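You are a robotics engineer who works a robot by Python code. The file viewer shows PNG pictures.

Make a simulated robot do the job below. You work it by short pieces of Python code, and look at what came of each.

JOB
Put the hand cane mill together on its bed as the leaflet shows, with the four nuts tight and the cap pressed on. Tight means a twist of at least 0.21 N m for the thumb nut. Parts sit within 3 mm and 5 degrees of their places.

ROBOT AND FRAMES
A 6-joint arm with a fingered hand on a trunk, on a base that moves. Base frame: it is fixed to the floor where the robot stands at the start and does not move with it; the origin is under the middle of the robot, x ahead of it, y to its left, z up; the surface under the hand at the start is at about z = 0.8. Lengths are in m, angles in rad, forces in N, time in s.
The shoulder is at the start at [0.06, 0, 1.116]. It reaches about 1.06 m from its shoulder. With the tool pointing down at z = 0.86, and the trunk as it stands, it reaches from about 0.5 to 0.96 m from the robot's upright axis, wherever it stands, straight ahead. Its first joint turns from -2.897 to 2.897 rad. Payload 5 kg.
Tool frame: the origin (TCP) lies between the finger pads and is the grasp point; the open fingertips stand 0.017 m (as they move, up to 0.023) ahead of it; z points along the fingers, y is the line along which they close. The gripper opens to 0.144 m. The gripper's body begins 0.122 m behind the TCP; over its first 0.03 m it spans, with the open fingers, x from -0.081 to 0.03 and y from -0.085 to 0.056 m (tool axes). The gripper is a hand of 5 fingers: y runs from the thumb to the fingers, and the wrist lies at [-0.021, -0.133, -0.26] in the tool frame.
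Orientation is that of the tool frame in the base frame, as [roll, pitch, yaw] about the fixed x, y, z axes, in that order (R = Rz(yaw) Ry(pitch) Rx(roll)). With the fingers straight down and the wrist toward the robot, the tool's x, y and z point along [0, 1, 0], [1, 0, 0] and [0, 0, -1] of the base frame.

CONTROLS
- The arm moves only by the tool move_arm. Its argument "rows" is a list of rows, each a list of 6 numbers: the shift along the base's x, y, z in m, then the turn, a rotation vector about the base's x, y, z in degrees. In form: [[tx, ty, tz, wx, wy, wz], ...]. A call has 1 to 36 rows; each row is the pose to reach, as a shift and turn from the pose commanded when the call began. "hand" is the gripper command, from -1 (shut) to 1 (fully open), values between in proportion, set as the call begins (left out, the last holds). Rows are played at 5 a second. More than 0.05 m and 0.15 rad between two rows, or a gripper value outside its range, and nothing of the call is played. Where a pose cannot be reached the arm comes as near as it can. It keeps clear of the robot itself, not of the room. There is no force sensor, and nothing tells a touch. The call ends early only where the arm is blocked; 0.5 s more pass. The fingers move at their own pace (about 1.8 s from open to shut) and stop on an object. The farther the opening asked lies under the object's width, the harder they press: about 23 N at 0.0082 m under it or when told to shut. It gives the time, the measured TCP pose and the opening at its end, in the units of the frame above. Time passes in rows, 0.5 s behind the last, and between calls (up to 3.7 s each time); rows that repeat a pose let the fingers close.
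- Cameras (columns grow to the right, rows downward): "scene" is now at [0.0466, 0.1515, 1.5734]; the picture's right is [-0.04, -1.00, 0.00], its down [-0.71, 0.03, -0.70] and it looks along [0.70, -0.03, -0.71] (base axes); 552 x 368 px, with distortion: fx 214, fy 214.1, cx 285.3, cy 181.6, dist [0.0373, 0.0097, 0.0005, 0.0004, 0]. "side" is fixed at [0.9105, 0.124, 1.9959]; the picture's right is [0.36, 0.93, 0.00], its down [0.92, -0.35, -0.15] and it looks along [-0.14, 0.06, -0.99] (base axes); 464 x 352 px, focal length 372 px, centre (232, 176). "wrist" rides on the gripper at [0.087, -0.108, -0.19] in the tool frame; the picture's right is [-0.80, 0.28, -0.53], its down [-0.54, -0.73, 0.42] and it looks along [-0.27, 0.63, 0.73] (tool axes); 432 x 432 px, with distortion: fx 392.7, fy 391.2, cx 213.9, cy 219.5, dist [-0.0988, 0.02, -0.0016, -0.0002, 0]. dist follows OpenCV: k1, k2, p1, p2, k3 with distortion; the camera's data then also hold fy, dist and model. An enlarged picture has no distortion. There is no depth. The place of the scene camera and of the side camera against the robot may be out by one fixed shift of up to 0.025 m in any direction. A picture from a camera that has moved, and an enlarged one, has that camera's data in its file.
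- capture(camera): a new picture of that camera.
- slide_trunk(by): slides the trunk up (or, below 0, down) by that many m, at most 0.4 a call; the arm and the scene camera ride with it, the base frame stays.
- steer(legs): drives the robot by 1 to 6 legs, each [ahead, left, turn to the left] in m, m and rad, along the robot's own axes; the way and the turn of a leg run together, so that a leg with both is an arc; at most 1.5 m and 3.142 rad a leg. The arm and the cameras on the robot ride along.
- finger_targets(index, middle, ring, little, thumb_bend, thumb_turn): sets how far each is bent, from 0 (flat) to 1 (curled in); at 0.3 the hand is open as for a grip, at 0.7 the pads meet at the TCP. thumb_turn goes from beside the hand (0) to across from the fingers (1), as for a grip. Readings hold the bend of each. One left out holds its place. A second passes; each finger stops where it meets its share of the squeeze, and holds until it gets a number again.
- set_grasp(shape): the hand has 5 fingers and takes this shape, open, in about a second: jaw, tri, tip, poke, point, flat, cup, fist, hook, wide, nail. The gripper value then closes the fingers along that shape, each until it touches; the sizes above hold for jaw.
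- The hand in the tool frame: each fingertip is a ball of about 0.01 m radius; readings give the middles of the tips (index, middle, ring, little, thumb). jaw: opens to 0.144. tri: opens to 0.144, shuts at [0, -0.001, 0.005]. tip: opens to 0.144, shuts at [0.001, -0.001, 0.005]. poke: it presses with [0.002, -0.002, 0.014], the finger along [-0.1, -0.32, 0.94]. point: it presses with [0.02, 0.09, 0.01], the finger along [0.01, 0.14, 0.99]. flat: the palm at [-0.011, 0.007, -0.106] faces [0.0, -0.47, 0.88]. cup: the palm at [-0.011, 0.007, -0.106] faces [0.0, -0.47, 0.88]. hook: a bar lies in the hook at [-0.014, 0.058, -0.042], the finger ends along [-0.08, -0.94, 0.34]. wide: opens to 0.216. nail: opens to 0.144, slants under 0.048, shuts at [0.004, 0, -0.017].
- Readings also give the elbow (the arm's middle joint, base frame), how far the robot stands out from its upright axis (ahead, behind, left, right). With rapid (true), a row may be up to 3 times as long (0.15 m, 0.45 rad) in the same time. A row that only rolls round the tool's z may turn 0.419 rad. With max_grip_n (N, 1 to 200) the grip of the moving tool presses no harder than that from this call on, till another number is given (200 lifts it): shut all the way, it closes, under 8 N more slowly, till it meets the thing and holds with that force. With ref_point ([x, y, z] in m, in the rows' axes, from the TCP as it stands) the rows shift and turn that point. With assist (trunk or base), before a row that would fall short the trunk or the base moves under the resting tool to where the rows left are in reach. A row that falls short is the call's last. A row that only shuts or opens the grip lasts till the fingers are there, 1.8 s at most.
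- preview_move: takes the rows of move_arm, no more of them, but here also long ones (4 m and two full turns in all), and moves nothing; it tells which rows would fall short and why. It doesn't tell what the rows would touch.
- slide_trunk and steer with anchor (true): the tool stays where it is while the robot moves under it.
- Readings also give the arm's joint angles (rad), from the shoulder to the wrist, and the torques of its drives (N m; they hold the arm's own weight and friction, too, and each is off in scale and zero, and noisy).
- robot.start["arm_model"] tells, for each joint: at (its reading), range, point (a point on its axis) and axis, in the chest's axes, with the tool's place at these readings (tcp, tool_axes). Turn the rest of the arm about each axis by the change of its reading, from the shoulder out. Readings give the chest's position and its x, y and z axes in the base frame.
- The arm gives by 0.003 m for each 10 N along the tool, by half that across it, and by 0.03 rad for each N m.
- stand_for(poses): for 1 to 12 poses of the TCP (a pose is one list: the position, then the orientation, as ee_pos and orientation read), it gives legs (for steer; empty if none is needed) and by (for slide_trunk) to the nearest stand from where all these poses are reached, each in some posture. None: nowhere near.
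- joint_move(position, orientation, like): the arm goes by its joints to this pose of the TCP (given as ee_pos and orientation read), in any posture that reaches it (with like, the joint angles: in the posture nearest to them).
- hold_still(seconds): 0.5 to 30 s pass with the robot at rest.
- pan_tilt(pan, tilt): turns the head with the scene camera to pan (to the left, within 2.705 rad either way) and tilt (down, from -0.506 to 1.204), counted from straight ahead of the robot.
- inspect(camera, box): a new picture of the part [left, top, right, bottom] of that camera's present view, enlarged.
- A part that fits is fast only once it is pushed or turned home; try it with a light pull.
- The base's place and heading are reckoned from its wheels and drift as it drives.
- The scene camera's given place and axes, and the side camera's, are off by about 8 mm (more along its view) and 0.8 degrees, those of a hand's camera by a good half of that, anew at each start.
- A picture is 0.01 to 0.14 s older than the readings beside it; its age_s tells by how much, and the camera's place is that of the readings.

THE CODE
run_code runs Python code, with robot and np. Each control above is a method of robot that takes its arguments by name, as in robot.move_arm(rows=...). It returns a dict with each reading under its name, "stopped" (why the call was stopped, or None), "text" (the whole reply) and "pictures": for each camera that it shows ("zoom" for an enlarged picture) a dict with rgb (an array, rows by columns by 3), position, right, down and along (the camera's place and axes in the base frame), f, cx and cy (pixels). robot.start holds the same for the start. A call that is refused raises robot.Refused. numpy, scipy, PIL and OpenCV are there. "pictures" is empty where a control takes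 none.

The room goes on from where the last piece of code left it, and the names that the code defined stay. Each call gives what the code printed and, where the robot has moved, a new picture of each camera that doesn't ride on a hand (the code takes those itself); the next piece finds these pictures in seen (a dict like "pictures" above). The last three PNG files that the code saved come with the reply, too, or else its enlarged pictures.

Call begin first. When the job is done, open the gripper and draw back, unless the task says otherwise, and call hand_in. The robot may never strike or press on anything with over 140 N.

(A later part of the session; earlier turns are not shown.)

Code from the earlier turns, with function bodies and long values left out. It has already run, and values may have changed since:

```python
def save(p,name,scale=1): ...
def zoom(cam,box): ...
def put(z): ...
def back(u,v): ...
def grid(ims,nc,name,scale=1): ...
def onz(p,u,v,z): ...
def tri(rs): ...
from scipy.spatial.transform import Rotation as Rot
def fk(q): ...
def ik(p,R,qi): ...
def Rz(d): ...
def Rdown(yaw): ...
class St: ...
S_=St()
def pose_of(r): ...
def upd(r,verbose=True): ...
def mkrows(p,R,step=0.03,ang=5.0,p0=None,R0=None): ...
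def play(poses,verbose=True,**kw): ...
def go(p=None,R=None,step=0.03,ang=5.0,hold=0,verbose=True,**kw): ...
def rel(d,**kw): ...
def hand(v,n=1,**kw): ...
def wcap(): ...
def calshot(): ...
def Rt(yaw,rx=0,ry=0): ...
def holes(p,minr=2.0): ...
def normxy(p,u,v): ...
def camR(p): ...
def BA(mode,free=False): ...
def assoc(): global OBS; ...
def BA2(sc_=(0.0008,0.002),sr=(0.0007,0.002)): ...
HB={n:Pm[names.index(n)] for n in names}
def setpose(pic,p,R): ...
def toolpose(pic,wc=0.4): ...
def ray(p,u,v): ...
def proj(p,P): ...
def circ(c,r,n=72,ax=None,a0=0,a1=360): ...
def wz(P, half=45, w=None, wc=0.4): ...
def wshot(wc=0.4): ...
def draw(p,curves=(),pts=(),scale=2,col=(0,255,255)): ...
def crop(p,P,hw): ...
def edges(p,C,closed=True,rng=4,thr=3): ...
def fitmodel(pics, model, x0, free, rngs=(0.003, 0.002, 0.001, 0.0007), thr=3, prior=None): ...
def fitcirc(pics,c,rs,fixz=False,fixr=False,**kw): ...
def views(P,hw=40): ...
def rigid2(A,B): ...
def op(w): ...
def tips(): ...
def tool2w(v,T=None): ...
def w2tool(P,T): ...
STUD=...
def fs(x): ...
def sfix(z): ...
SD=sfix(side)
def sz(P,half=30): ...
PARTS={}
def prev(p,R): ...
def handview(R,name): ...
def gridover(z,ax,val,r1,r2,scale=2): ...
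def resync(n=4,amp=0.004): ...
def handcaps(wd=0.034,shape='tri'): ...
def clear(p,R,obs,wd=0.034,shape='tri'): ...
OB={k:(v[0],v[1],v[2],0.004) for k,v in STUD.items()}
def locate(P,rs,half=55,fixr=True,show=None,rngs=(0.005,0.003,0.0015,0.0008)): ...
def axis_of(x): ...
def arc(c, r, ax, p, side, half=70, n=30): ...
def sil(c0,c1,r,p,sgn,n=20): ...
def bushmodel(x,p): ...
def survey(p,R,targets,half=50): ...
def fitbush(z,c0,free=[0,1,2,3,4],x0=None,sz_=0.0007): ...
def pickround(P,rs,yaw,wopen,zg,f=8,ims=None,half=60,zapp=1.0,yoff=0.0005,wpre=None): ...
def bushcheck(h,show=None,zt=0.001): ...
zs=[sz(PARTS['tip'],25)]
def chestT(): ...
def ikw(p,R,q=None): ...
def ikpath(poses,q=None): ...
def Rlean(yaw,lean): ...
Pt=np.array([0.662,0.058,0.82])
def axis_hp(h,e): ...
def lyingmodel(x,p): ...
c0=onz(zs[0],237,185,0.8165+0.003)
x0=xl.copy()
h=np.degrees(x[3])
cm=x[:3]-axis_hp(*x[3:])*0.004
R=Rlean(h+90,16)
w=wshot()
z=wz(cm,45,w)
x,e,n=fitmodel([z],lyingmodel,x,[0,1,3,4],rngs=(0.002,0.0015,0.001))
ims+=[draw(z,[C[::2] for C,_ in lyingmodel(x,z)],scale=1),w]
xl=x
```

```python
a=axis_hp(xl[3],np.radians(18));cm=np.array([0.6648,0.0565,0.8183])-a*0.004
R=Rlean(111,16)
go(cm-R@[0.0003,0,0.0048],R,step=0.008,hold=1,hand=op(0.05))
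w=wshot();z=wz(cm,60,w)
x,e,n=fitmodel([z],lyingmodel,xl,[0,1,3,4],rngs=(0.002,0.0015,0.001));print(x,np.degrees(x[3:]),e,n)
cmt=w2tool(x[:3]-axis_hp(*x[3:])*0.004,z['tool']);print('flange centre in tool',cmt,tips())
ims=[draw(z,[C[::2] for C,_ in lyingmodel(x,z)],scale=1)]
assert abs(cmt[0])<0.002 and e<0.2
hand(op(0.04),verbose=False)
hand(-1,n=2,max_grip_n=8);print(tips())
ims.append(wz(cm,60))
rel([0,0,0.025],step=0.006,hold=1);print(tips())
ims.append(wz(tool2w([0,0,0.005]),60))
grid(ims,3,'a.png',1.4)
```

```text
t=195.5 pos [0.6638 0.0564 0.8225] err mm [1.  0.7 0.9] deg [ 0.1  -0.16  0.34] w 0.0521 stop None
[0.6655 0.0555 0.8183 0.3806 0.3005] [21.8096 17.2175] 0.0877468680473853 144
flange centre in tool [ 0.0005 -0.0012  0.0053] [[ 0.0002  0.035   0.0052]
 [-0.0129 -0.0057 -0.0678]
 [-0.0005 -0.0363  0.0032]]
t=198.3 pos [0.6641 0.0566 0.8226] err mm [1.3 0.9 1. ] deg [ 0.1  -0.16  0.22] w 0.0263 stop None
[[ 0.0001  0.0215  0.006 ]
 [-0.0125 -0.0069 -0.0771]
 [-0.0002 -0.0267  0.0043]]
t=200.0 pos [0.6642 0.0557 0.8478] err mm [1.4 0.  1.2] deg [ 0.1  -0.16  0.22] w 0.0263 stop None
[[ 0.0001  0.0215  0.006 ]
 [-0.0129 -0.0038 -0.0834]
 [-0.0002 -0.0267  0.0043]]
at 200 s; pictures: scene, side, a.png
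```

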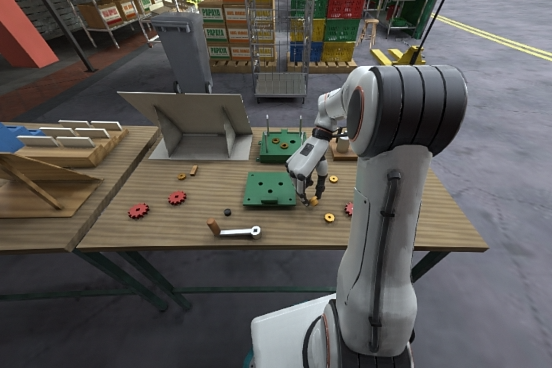

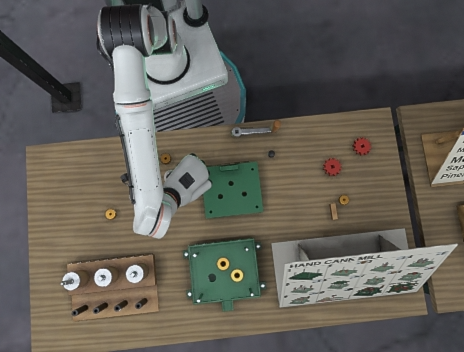

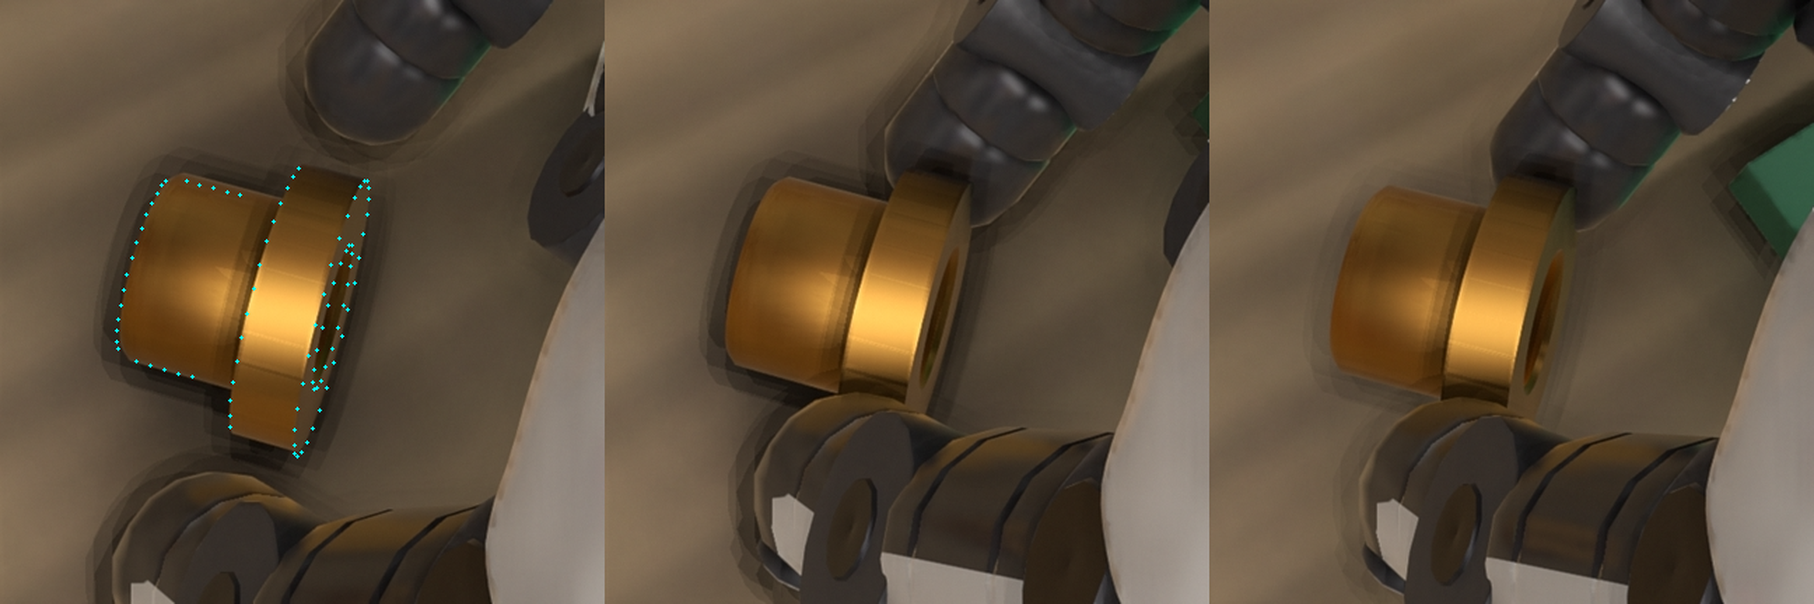

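```python
rel([0,0,0.08],step=0.02,verbose=False)
go((0.76,0.01,0.93),Rlean(50,10),verbose=False)
go((0.76,0.01,0.93),Rlean(0,0),verbose=False)
go((0.76,0.01,0.92),Rlean(0,-49),ang=4,hold=1);print(S_.r['joint angles'],tips())
go((0.76,0.01,0.85),step=0.015,hold=1);print(S_.r['joint angles'])
w=wshot();z=wz(tool2w([0,0,0.008]),60,w)
cm=tool2w([0.0003,-0.002,0.0052],z['tool']);a0=z['tool'][1]@(Rlean(111,16).T@axis_hp(np.radians(21),np.radians(19)));print(a0)
def lm2(x,p):
    a=axis_of(x);return lyingmodel(np.r_[x[:3],np.arctan2(a[1],a[0]),np.arcsin(a[2])],p)
x,e,n=fitmodel([z],lm2,np.r_[cm+a0*0.004,a0[:2]/a0[2]],[0,1,3,4],rngs=(0.002,0.0015,0.001));print(x,axis_of(x),e,n)
xb=x
grid([draw(z,[C[::2] for C,_ in lm2(x,z)],scale=1),w,zoom('scene',[250,150,350,220])],3,'a.png',1.1)
```

```text
t=210.0 pos [0.761  0.0102 0.9206] err mm [1.  0.2 0.6] deg [-0.28  0.28  0.14] w 0.0263 stop None
[-0.19, -0.106, 0.0, 2.29, -1.604, 0.942, 0.581] [[ 0.0001  0.0215  0.006 ]
 [-0.0117 -0.004  -0.0842]
 [-0.0002 -0.0267  0.0043]]
t=211.6 pos [0.7598 0.011  0.8504] err mm [-0.2  1.   0.4] deg [-0.28  0.36  0.17] w 0.0263 stop None
[-0.19, 0.028, 0.0, 2.354, -1.789, 0.915, 0.866]
[ 0.0042 -0.1016  0.9948]
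[ 0.7575  0.0084  0.8504  0.0458 -0.0974] [ 0.0456 -0.0968  0.9943] 0.236875880705206 146
at 212 s; pictures: scene, side, a.png
```

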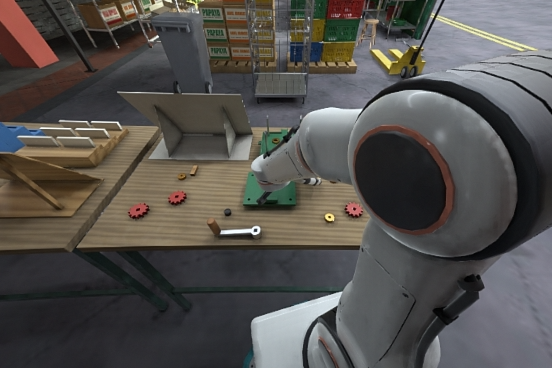

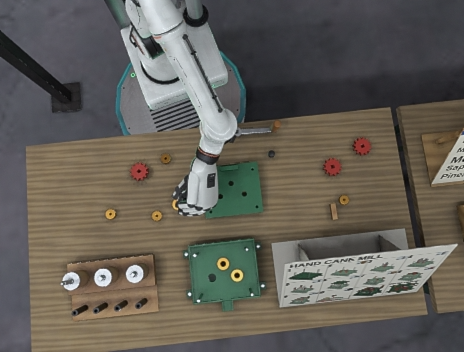

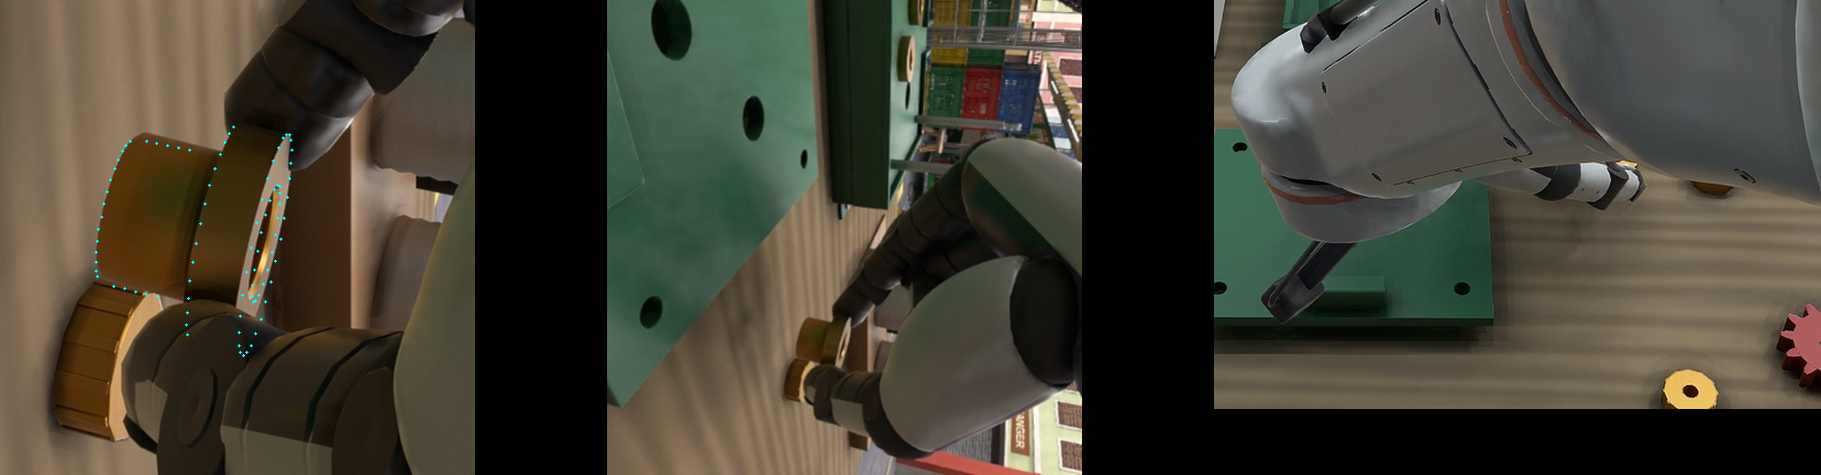

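```python
rel([0,0,-0.0262],step=0.004,hold=1)
hand(op(0.054),n=2)
ims=[wz(tool2w([0,0,0.008]),60)]
rel([0,0.01,0.07],step=0.012,verbose=False)
go((0.76,0.01,0.92),Rdown(0),hold=1)
r=robot.set_grasp(shape='tri')
Pb,e=locate(np.array([0.7575,0.009,0.8233]),[0.017,0.009],show=ims)
grid(ims,2,'a.png',1.2)
pR=np.r_[HB['bR'][:2],0.856]
for y in range(66,100,4):
    c=clear(pR,Rdown(y),OB,0.042);q,e=ikw(pR,Rdown(y),np.array([0.4,0.8,0,0.9,0.1,1.8,-2.3]));q2,e2=ikw(pR+[0,0,0.125],Rdown(y),q);print(y,round(c[0]*1e3),c[1],np.round(q,2),round(e,4),np.round(q2,2),round(e2,4))
for ln in (-15,-25,-35):
    print(ln,[(y,round(clear(pR,Rlean(y,ln),OB,0.042,'tip')[0]*1e3)) for y in range(-55,80,10)])
```

```text
t=213.4 pos [0.7605 0.0111 0.8256] err mm [0.5 1.1 1.8] deg [-0.05  0.32  0.16] w 0.0263 stop None
t=215.1 pos [0.7607 0.0109 0.8255] err mm [0.7 0.9 1.7] deg [-0.05  0.32  0.16] w 0.0528 stop None
t=219.9 pos [0.7594 0.009  0.9212] err mm [-0.6 -1.   1.2] deg [ 0.   -0.21  0.41] w 0.0528 stop None
locate [0.7582 0.0072 0.8233 0.017  0.009 ] d mm [ 0.7 -1.8  0. ] res 0.027 144
66 1 FR [ 0.32  0.98  0.    0.69  0.12  1.72 -2.08] 0.0 [ 0.32  1.08  0.    0.21 -0.08  2.12 -2.06] 0.0105
70 5 FR [ 0.32  1.05  0.    0.57  0.07  1.83 -2.15] 0.0 [ 0.32  1.09  0.    0.21 -0.09  2.16 -2.14] 0.017
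74 8 FR [ 0.32  1.14  0.    0.41  0.    1.97 -2.23] 0.0 [ 0.32  1.09  0.    0.21 -0.11  2.2  -2.22] 0.0235
78 12 FR [ 0.32  1.25  0.    0.21 -0.08  2.13 -2.32] 0.0037 [ 0.32  1.09  0.    0.21 -0.13  2.24 -2.3 ] 0.03
82 15 FR [ 0.31  1.25  0.    0.21 -0.11  2.17 -2.4 ] 0.0102 [ 0.32  1.09  0.    0.21 -0.16  2.28 -2.39] 0.0364
86 18 FR [ 0.31  1.25  0.    0.21 -0.14  2.21 -2.48] 0.0166 [ 0.32  1.09  0.    0.21 -0.19  2.33 -2.47] 0.0428
90 17 FR [ 0.31  1.25  0.    0.21 -0.17  2.25 -2.57] 0.0228 [ 0.31  1.1   0.    0.21 -0.22  2.37 -2.56] 0.0491
94 13 FR [ 0.3   1.25  0.    0.21 -0.21  2.29 -2.65] 0.029 [ 0.31  1.1   0.    0.21 -0.26  2.42 -2.66] 0.0552
98 10 FR [ 0.3   1.25  0.    0.21 -0.25  2.33 -2.74] 0.0349 [ 0.3   1.1   0.    0.21 -0.31  2.47 -2.75] 0.0612
-15 [(-55, -2), (-45, 1), (-35, 0), (-25, -4), (-15, -4), (-5, -6), (5, -12), (15, -10), (25, -5), (35, -1), (45, -1), (55, 3), (65, 9), (75, 15)]
-25 [(-55, 0), (-45, 2), (-35, 2), (-25, 2), (-15, 2), (-5, 0), (5, -1), (15, 3), (25, 8), (35, -1), (45, -7), (55, -10), (65, -9), (75, -3)]
-35 [(-55, 1), (-45, 5), (-35, 6), (-25, 7), (-15, 9), (-5, 10), (5, 13), (15, 17), (25, 14), (35, 3), (45, -8), (55, -17), (65, -23), (75, -20)]
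at 221 s; pictures: scene, side, a.png
```

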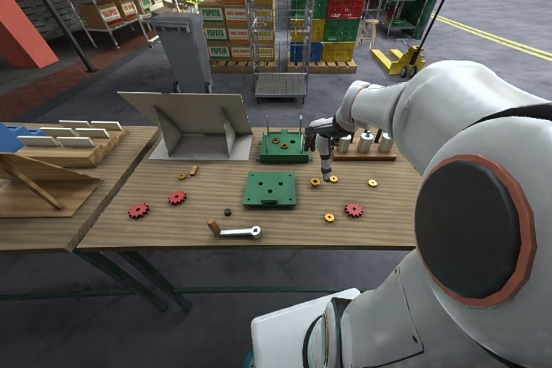

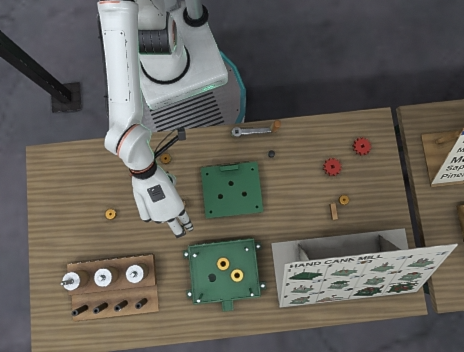

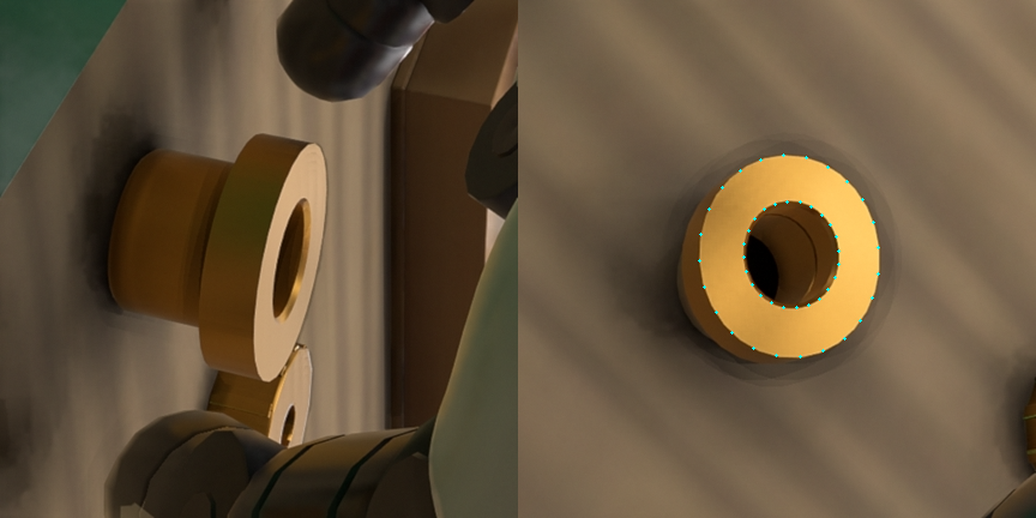

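```python
RB=Rlean(15,-33);print(clear(pR,RB,OB,0.044,'tip'))
ikpath([(Pb+[0,0,0.1],RB),(Pb,RB),(Pb+[0,0,0.17],RB),(pR+[0,0,0.14],RB),(pR,RB)])
r=robot.set_grasp(shape='tip');ims=[]
go(Pb+[0,0,0.05],Rdown(15),hand=op(0.054),hold=1,verbose=False)
Pb,e=locate(Pb,[0.017,0.009],show=ims)
cm=Pb-[0,0,0.004]
go(cm-RB@[0.0003,0,0.0048]+[0,0,0.03],RB,hold=1,verbose=False)
go(cm-RB@[0.0003,-0.001,0.0048],RB,step=0.008,hold=1)
w=wshot();z=wz(cm,60,w)
x,e,n=fitmodel([z],lm2,np.r_[Pb,0,0],[0,1],rngs=(0.002,0.0015,0.001));print(x,e,n,'centre in tool',w2tool(x[:3]-[0,0,0.004],z['tool']))
ims.append(draw(z,[C[::2] for C,_ in lm2(x,z)],scale=1))
grid(ims,2,'a.png',1.5)
```

```text
(np.float64(0.014401041408848736), 'FR', array([-0.064,  0.025, -0.058]))
[0.7582 0.0072 0.9233] q [ 0.1  -0.27  0.    2.32 -0.74  0.39 -0.13] err 0.0000 min|q6| 0.39
[0.7582 0.0072 0.8233] q [ 0.1  -0.1   0.    2.44 -1.74  0.23  0.98] err 0.0000 min|q6| 0.23
[0.7582 0.0072 0.9933] q [ 0.1  -0.34  0.    2.2  -0.57  0.58 -0.41] err 0.0000 min|q6| 0.24
[1.0006 0.0246 0.996 ] q [ 0.03  0.34  0.    1.44 -0.63  0.69 -0.38] err 0.0000 min|q6| 0.57
[1.0006 0.0246 0.856 ] q [ 0.03  0.45  0.    1.64 -0.92  0.4   0.1 ] err 0.0000 min|q6| 0.40
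locate [0.758  0.0067 0.8233 0.017  0.009 ] d mm [-0.2 -0.5  0. ] res 0.049 143
t=227.1 pos [0.7578 0.0093 0.8237] err mm [-0.5  0.1  0.2] deg [-0.28  0.15  0.28] w 0.0543 stop None
[0.7589 0.0056 0.8233 0.     0.    ] 0.06544169603373305 179 centre in tool [-0.0007 -0.0003  0.006 ]
at 227 s; pictures: scene, side, a.png
```

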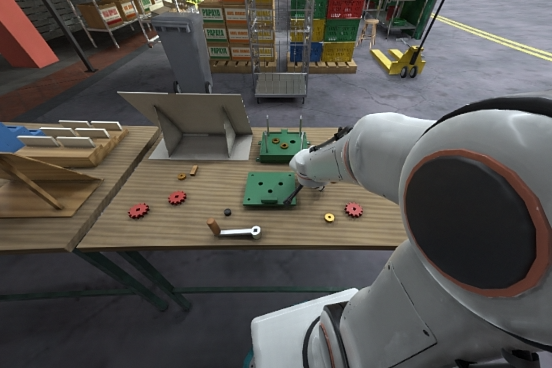

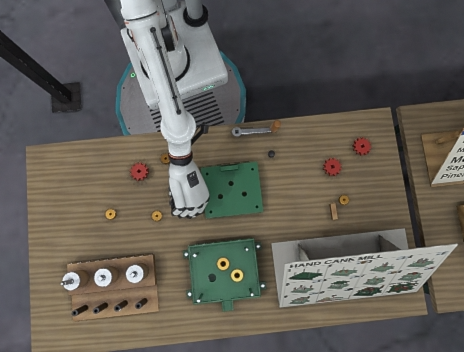

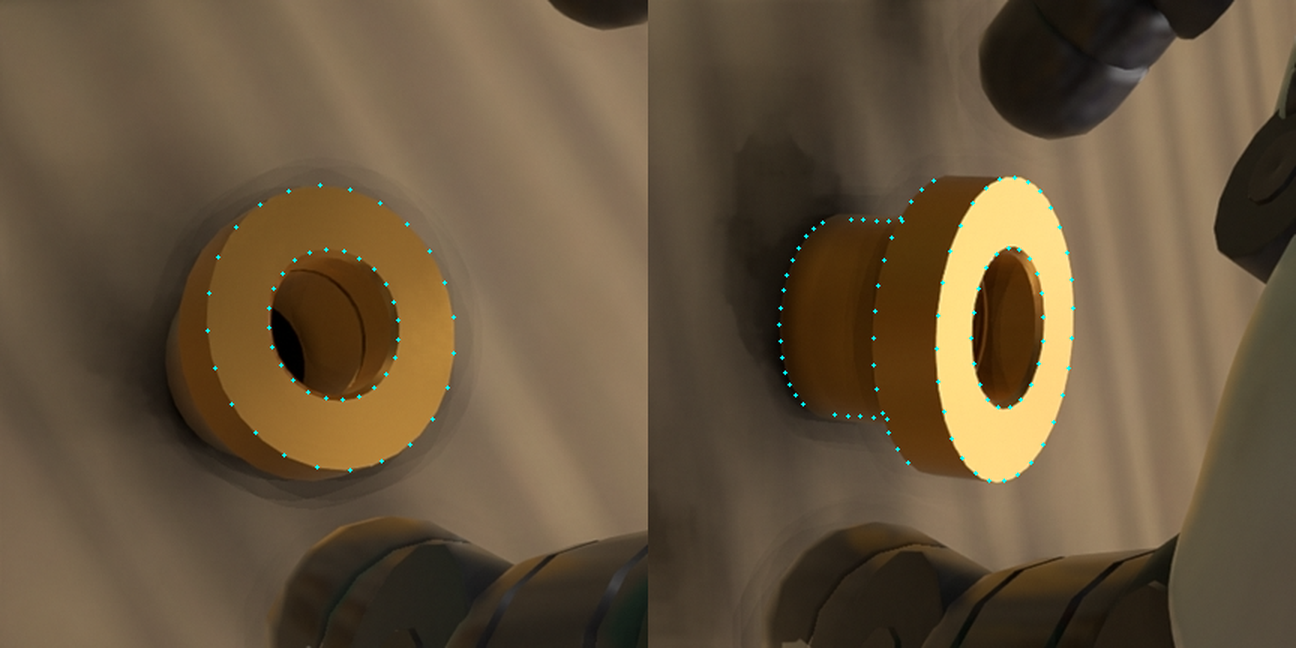

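```python
hand(op(0.04),verbose=False)
hand(-1,n=2,max_grip_n=8);print(tips())
rel([0,0,0.025],step=0.006,hold=1)
def inhand_b(show):
    w=wshot();z=wz(tool2w([0,0,0.005])-[0,0,0.006],60,w)
    # anchor: flange middle lies on the line between the two pads (tool z ~0.0055)
    cm=tool2w([0,-0.002,0.0055],z['tool'])
    x,e,n=fitmodel([z],lm2,np.r_[cm+[0,0,0.004],0,0],[0,1,2,3,4],rngs=(0.002,0.0015,0.001,0.0006))
    a=axis_of(x);print('centre in tool',np.round(w2tool(x[:3]-a*0.004,z['tool'])*1e3,1),'tilt',np.round(np.degrees(x[3:5]),1),'foot-hole',np.round((x[:3]-a*0.024-HB['bR'])*1e3,1),round(e,3))
    show.append(draw(z,[C[::2] for C,_ in lm2(x,z)]+[circ(HB['bR'],0.0123,24)],scale=1));return x,w
ims=[];x,w=inhand_b(ims)
go(np.r_[S_.p[:2],1.0],verbose=False)
foot=w2tool(x[:3]-axis_of(x)*0.024,w['tool'])
go(np.r_[(HB['bR']-RB@foot)[:2],1.0],hold=1)
go(np.r_[S_.p[:2],0.885],step=0.012,hold=1)
x,w=inhand_b(ims);ims.append(draw(w,[circ(HB['bR'],0.0123,24),circ(HB['bN']+[0,0,0.008],0.017,24),circ(HB['bL']+[0,0,0.008],0.017,24)],list(STUD.values()),scale=1));ims.append(sz(HB['bR'],35))
grid(ims,2,'a.png',1.6)
```

```text
t=229.9 pos [0.7589 0.0102 0.823 ] err mm [ 0.6  1.  -0.5] deg [-0.28  0.15  0.34] w 0.0304 stop None
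[[ 0.0005  0.0234  0.0047]
 [-0.0129 -0.0049 -0.0726]
 [-0.0002 -0.0254  0.0039]]
t=231.3 pos [0.7587 0.0088 0.8482] err mm [ 0.4 -0.4 -0.3] deg [-0.26  0.06  0.34] w 0.0287 stop None
centre in tool [-0.6 -0.2  7.4] tilt [-0.4 -0. ] foot-hole [-240.8  -19.9  -16.3] 0.036
t=235.3 pos [1.0004 0.0296 0.9996] err mm [ 0.9  0.7 -0.4] deg [-0.32  0.29  0.13] w 0.0297 stop None
t=237.7 pos [1.0009 0.0291 0.8841] err mm [ 1.4  0.2 -0.9] deg [-0.27  0.11  0.14] w 0.0296 stop None
Traceback (most recent call last):
  File "code41", line 17, in <module>
    x,w=inhand_b(ims);ims.append(draw(w,[circ(HB['bR'],0.0123,24),circ(HB['bN']+[0,0,0.008],0.017,24),circ(HB['bL']+[0,0,0.008],0.017,24)],list(STUD.values()),scale=1));ims.append(sz(HB['bR'],35))
        ~~~~~~~~^^^^^
  File "code41", line 9, in inhand_b
    x,e,n=fitmodel([z],lm2,np.r_[cm+[0,0,0.004],0,0],[0,1,2,3,4],rngs=(0.002,0.0015,0.001,0.0006))
          ~~~~~~~~^^^^^^^^^^^^^^^^^^^^^^^^^^^^^^^^^^^^^^^^^^^^^^^^^^^^^^^^^^^^^^^^^^^^^^^^^^^^^^^^
  File "code13", line 78, in fitmodel
    s=least_squares(f,x[free],loss='cauchy',f_scale=rg*1e3/5,x_scale=1e-3);x[free]=s.x
  File "code13", line 75, in f
    res.append((((proj(p,cache[id(p)][j][0])-U)*N).sum(1)*mpp*1e3)[ok])
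                  ~~~~~~~~~~~~~~~~~~~~~~~~~~^~
ValueError: operands could not be broadcast together with shapes (30,2) (60,2)
at 238 s; pictures: scene, side, 366_zoom.png, 371_zoom.png
```

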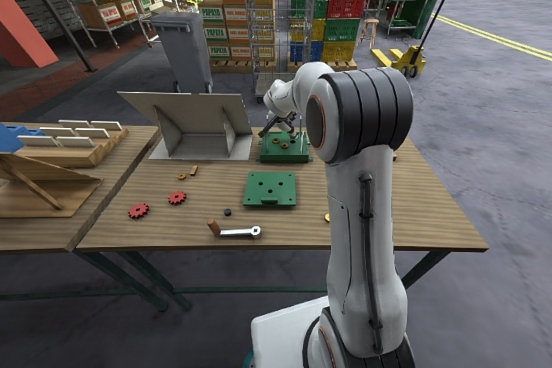

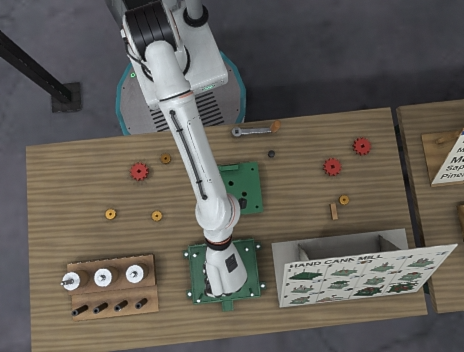

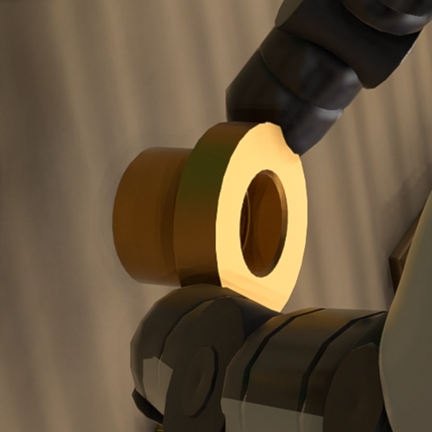

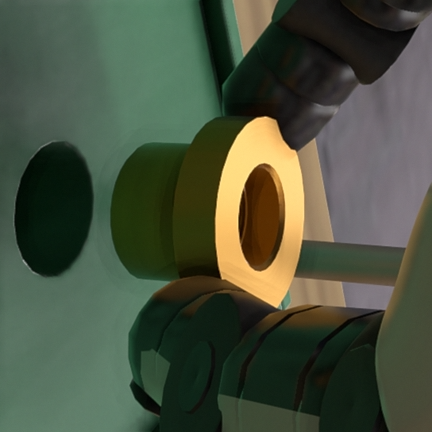

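```python
def inhand_b(show,dz=-0.0004):
    w=wshot();z=wz(tool2w([0,0,0.005])-[0,0,0.01],60,w)
    top=tool2w([-0.0003,-0.001,0.0055],z['tool'])+[0,0,0.004]
    top[2]=z['tool'][0][2]+dz
    x,e,n=fitmodel([z],lm2,np.r_[top,0,0],[0,1],rngs=(0.002,0.0015))
    x,e,n=fitmodel([z],lm2,x,[0,1,3,4],rngs=(0.001,0.0006))
    a=axis_of(x);print('centre in tool',np.round(w2tool(x[:3]-a*0.004,z['tool'])*1e3,1),'tilt',np.round(np.degrees(x[3:5]),1),'foot-hole',np.round((x[:3]-a*0.024-HB['bR'])*1e3,1),round(e,3))
    xx,ee,nn=fitcirc([z],HB['bR'],[0.0123],fixz=True,fixr=True,rngs=(0.002,0.001,0.0007));print('hole d',np.round((xx[:3]-HB['bR'])*1e3,1),ee,nn)
    show.append(draw(z,[C[::2] for C,_ in lm2(x,z)]+[circ(xx[:3],0.0123,24)],scale=1));return x,w,x[:3]-a*0.024-xx[:3]
ims=[];x,w,off=inhand_b(ims);print(off)
rel([-off[0]*0.7,-off[1]*0.7,-off[2]+0.004],step=0.005,hold=1)
x,w,off=inhand_b(ims);print(off)
ims.append(zoom('scene',[281,130,305,154]));ims.append(sz(HB['bR'],25))
grid(ims,2,'a.png',1.6)
```

```text
centre in tool [ 0.2 -0.8  5.1] tilt [0. 0.] foot-hole [-0.6  1.9 21.1] 0.082
hole d [ 0.  -0.3  0. ] 0.08712114675756613 72
[-0.0006  0.0022  0.0211]
t=239.5 pos [1.0006 0.0272 0.8677] err mm [ 0.7 -0.2 -0.2] deg [-0.27  0.11  0.25] w 0.0296 stop None
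centre in tool [ 0.2 -0.9  5.1] tilt [0. 0.] foot-hole [-0.4  0.5  4.3] 0.069
hole d [ 0.4 -0.1  0. ] 0.052194277534486105 43
[-0.0008  0.0006  0.0043]
at 240 s; pictures: scene, side, a.png
```

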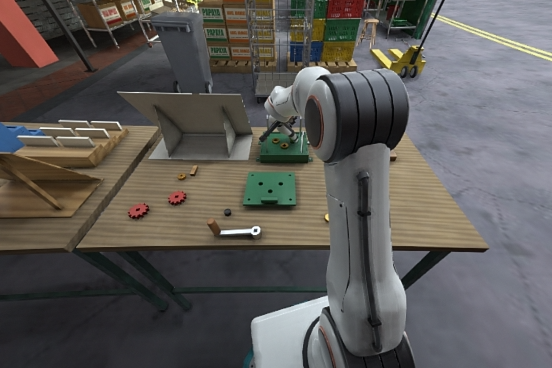

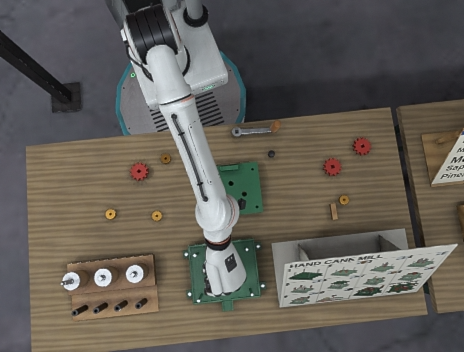

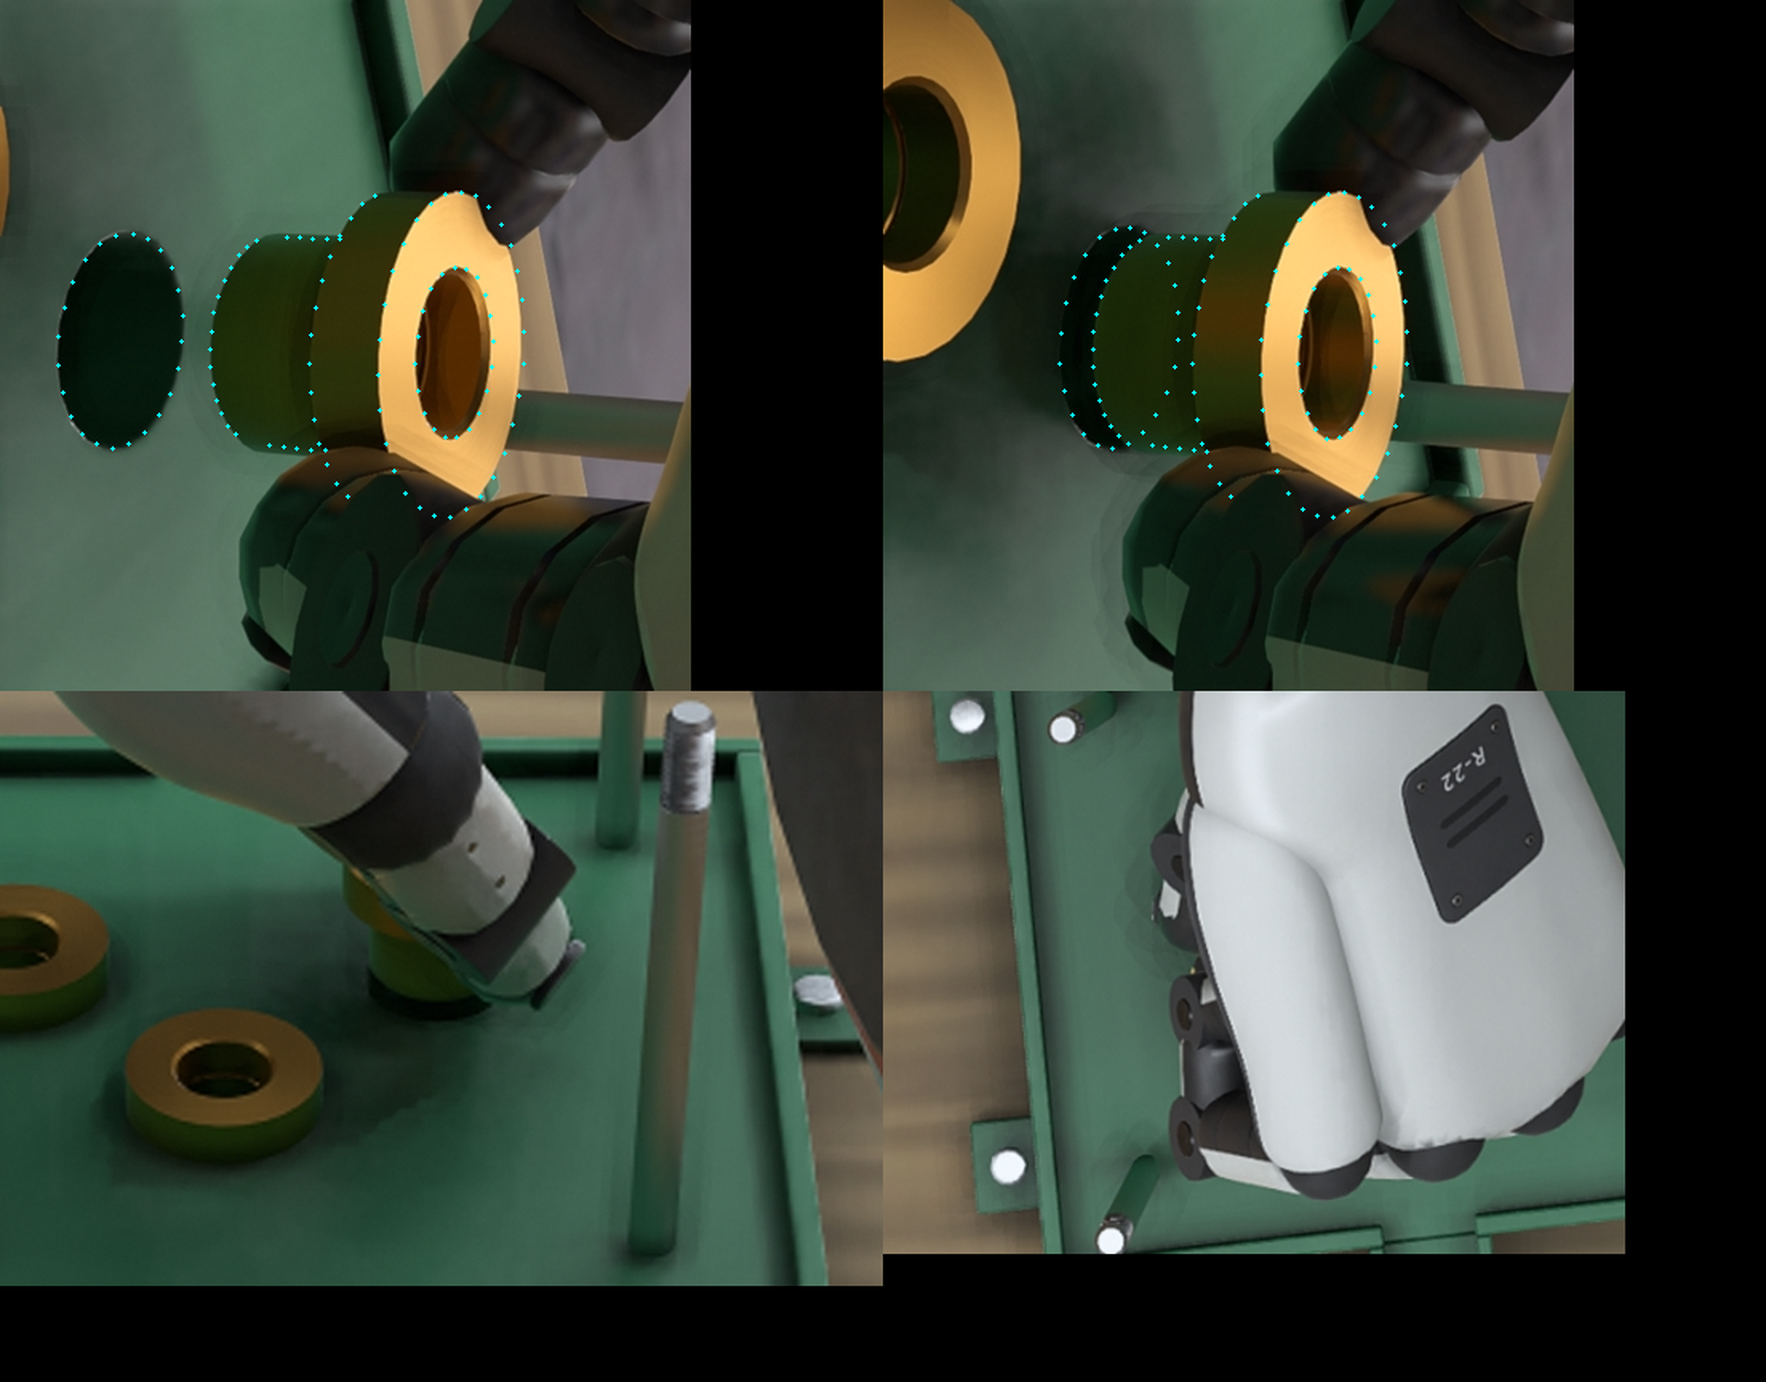

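```python
ims=[]
rel([0.0006,-0.0003,-0.002],step=0.002,verbose=False)
rel([0,0,-0.006],step=0.002,hold=1)
x,w,off=inhand_b(ims)
assert abs(x[3:5]).max()<0.09
rel([0,0,-0.004],step=0.002,hold=1)
ims.append(wz(tool2w([0,0,0.008]),60))
hand(op(0.044),n=2)
ims.append(wz(tool2w([0,0,0.008]),60))
rel([0,0,0.05],step=0.008,verbose=False)
rel([0,0,0.10],step=0.02)
go((0.93,0.02,1.02),Rdown(10),hold=1)
w=wshot()
for k in ('bN','bL','bR'):
    z=wz(HB[k]+[0,0,0.008],35,w);x,e,n=fitcirc([z],HB[k]+[0,0,0.008],[0.017,0.009],fixz=True,fixr=True);print(k,np.round((x[:3]-HB[k])*1e3,1),e)
ims.append(wz(HB['bN'],70,w))
grid(ims,2,'a.png',1.4)
```

```text
t=241.3 pos [1.0013 0.0278 0.8602] err mm [0.8 0.7 0.3] deg [-0.29  0.2   0.25] w 0.0296 stop None
centre in tool [ 0.3 -0.9  5.1] tilt [0. 0.] foot-hole [ 0.4  0.2 -3.2] 0.096
hole d [0.5 0.3 0. ] 0.07223056508310975 27
t=242.2 pos [1.0015 0.0272 0.8576] err mm [1.  0.1 1.7] deg [-0.24  0.01  0.15] w 0.0296 stop None
t=243.9 pos [1.0013 0.0272 0.8571] err mm [0.8 0.1 1.2] deg [-0.27  0.11  0.14] w 0.0431 stop None
t=247.5 pos [1.0006 0.0264 1.0071] err mm [ 0.1 -0.7  1.2] deg [-0.29  0.2   0.25] w 0.0455 stop None
t=250.2 pos [0.9282 0.0206 1.0194] err mm [-1.8  0.6 -0.6] deg [-0.36  0.09  0.21] w 0.0455 stop None
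bN [1.2 0.5 8. ] 0.050509777204881715
bL [1.6 0.4 8. ] 0.07024365588020115
bR [1.4 0.5 8. ] 0.06556233935558298
at 250 s; pictures: scene, side, a.png
```

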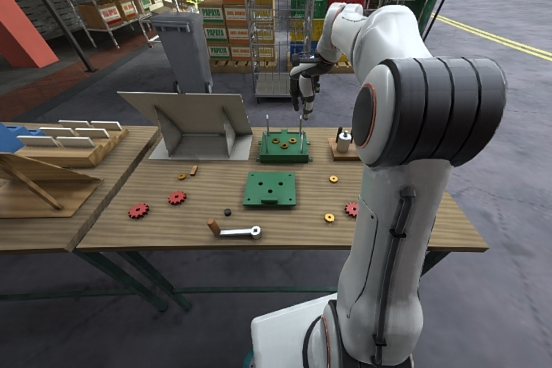

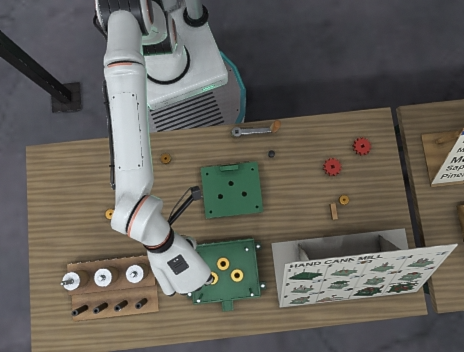

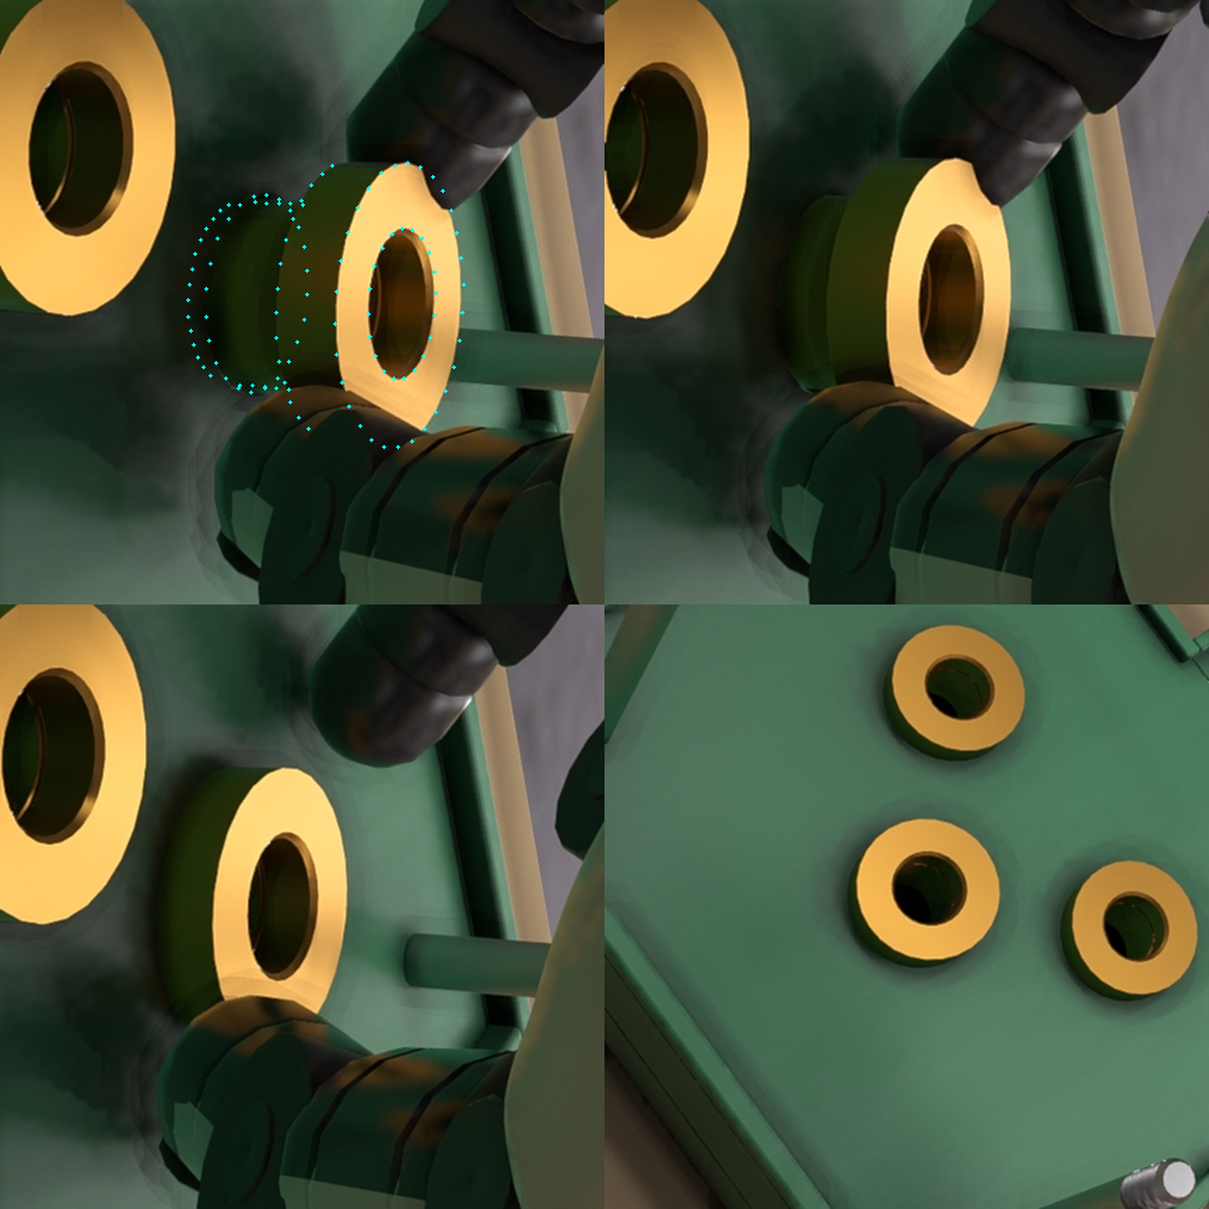

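```python
r=robot.set_grasp(shape='tri')
zr=sfix(zoom('side',[55,250,165,325]))
T_=dict(R1=onz(SD,72,281.5,0.90),R2=onz(SD,102.5,277.5,0.90),R3=onz(SD,134.5,274,0.90),S1=onz(SD,74.5,313,0.88),S2=onz(SD,95.5,310.5,0.88),S3=onz(SD,117,308,0.88),S4=onz(SD,138,305.5,0.88))
print(T_)
SV=[]
go((0.88,-0.15,1.06),Rdown(-10),verbose=False)
survey((0.87,-0.27,1.06),Rdown(-15),T_,60)
survey((0.84,-0.36,1.06),Rdown(10),T_,60)
survey((0.84,-0.24,1.05),Rdown(-55),T_,60)
survey((0.93,-0.32,1.05),Rdown(-25),T_,60)
survey((0.80,-0.36,1.02),Rt(5,0,-15),T_,60)
grid([draw(d['w'],[],list(T_.values()),scale=1) for d in SV],3,'a.png',1.4)
save(zr,'b.png',2)
```

```text
{'R1': array([ 0.8644, -0.3402,  0.9   ]), 'R2': array([ 0.885 , -0.2565,  0.9   ]), 'R3': array([ 0.9085, -0.1691,  0.9   ]), 'S1': array([ 0.9489, -0.3683,  0.88  ]), 'S2': array([ 0.9639, -0.3106,  0.88  ]), 'S3': array([ 0.9795, -0.2515,  0.88  ]), 'S4': array([ 0.9945, -0.1936,  0.88  ])}
t=255.9 pos [ 0.8706 -0.27    1.0587] err mm [ 0.6  0.  -1.3] deg [0.06 0.02 0.4 ] w 0.1371 stop None
t=260.7 pos [ 0.8428 -0.3537  1.0586] err mm [ 2.8  6.3 -1.4] deg [ 0.06 -0.02 -1.68] w 0.1371 stop None
t=266.4 pos [ 0.8421 -0.2294  1.048 ] err mm [ 2.1 10.6 -2. ] deg [-0.    0.07 -2.  ] w 0.1371 stop None
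t=270.9 pos [ 0.9329 -0.3116  1.0481] err mm [ 2.9  8.4 -1.9] deg [-0.12  0.28 -1.34] w 0.1371 stop None
t=274.8 pos [ 0.8013 -0.3527  1.02  ] err mm [1.3 7.3 0. ] deg [-0.02 -0.04 -1.72] w 0.1371 stop None
at 277 s; pictures: scene, side, a.png, b.png
```

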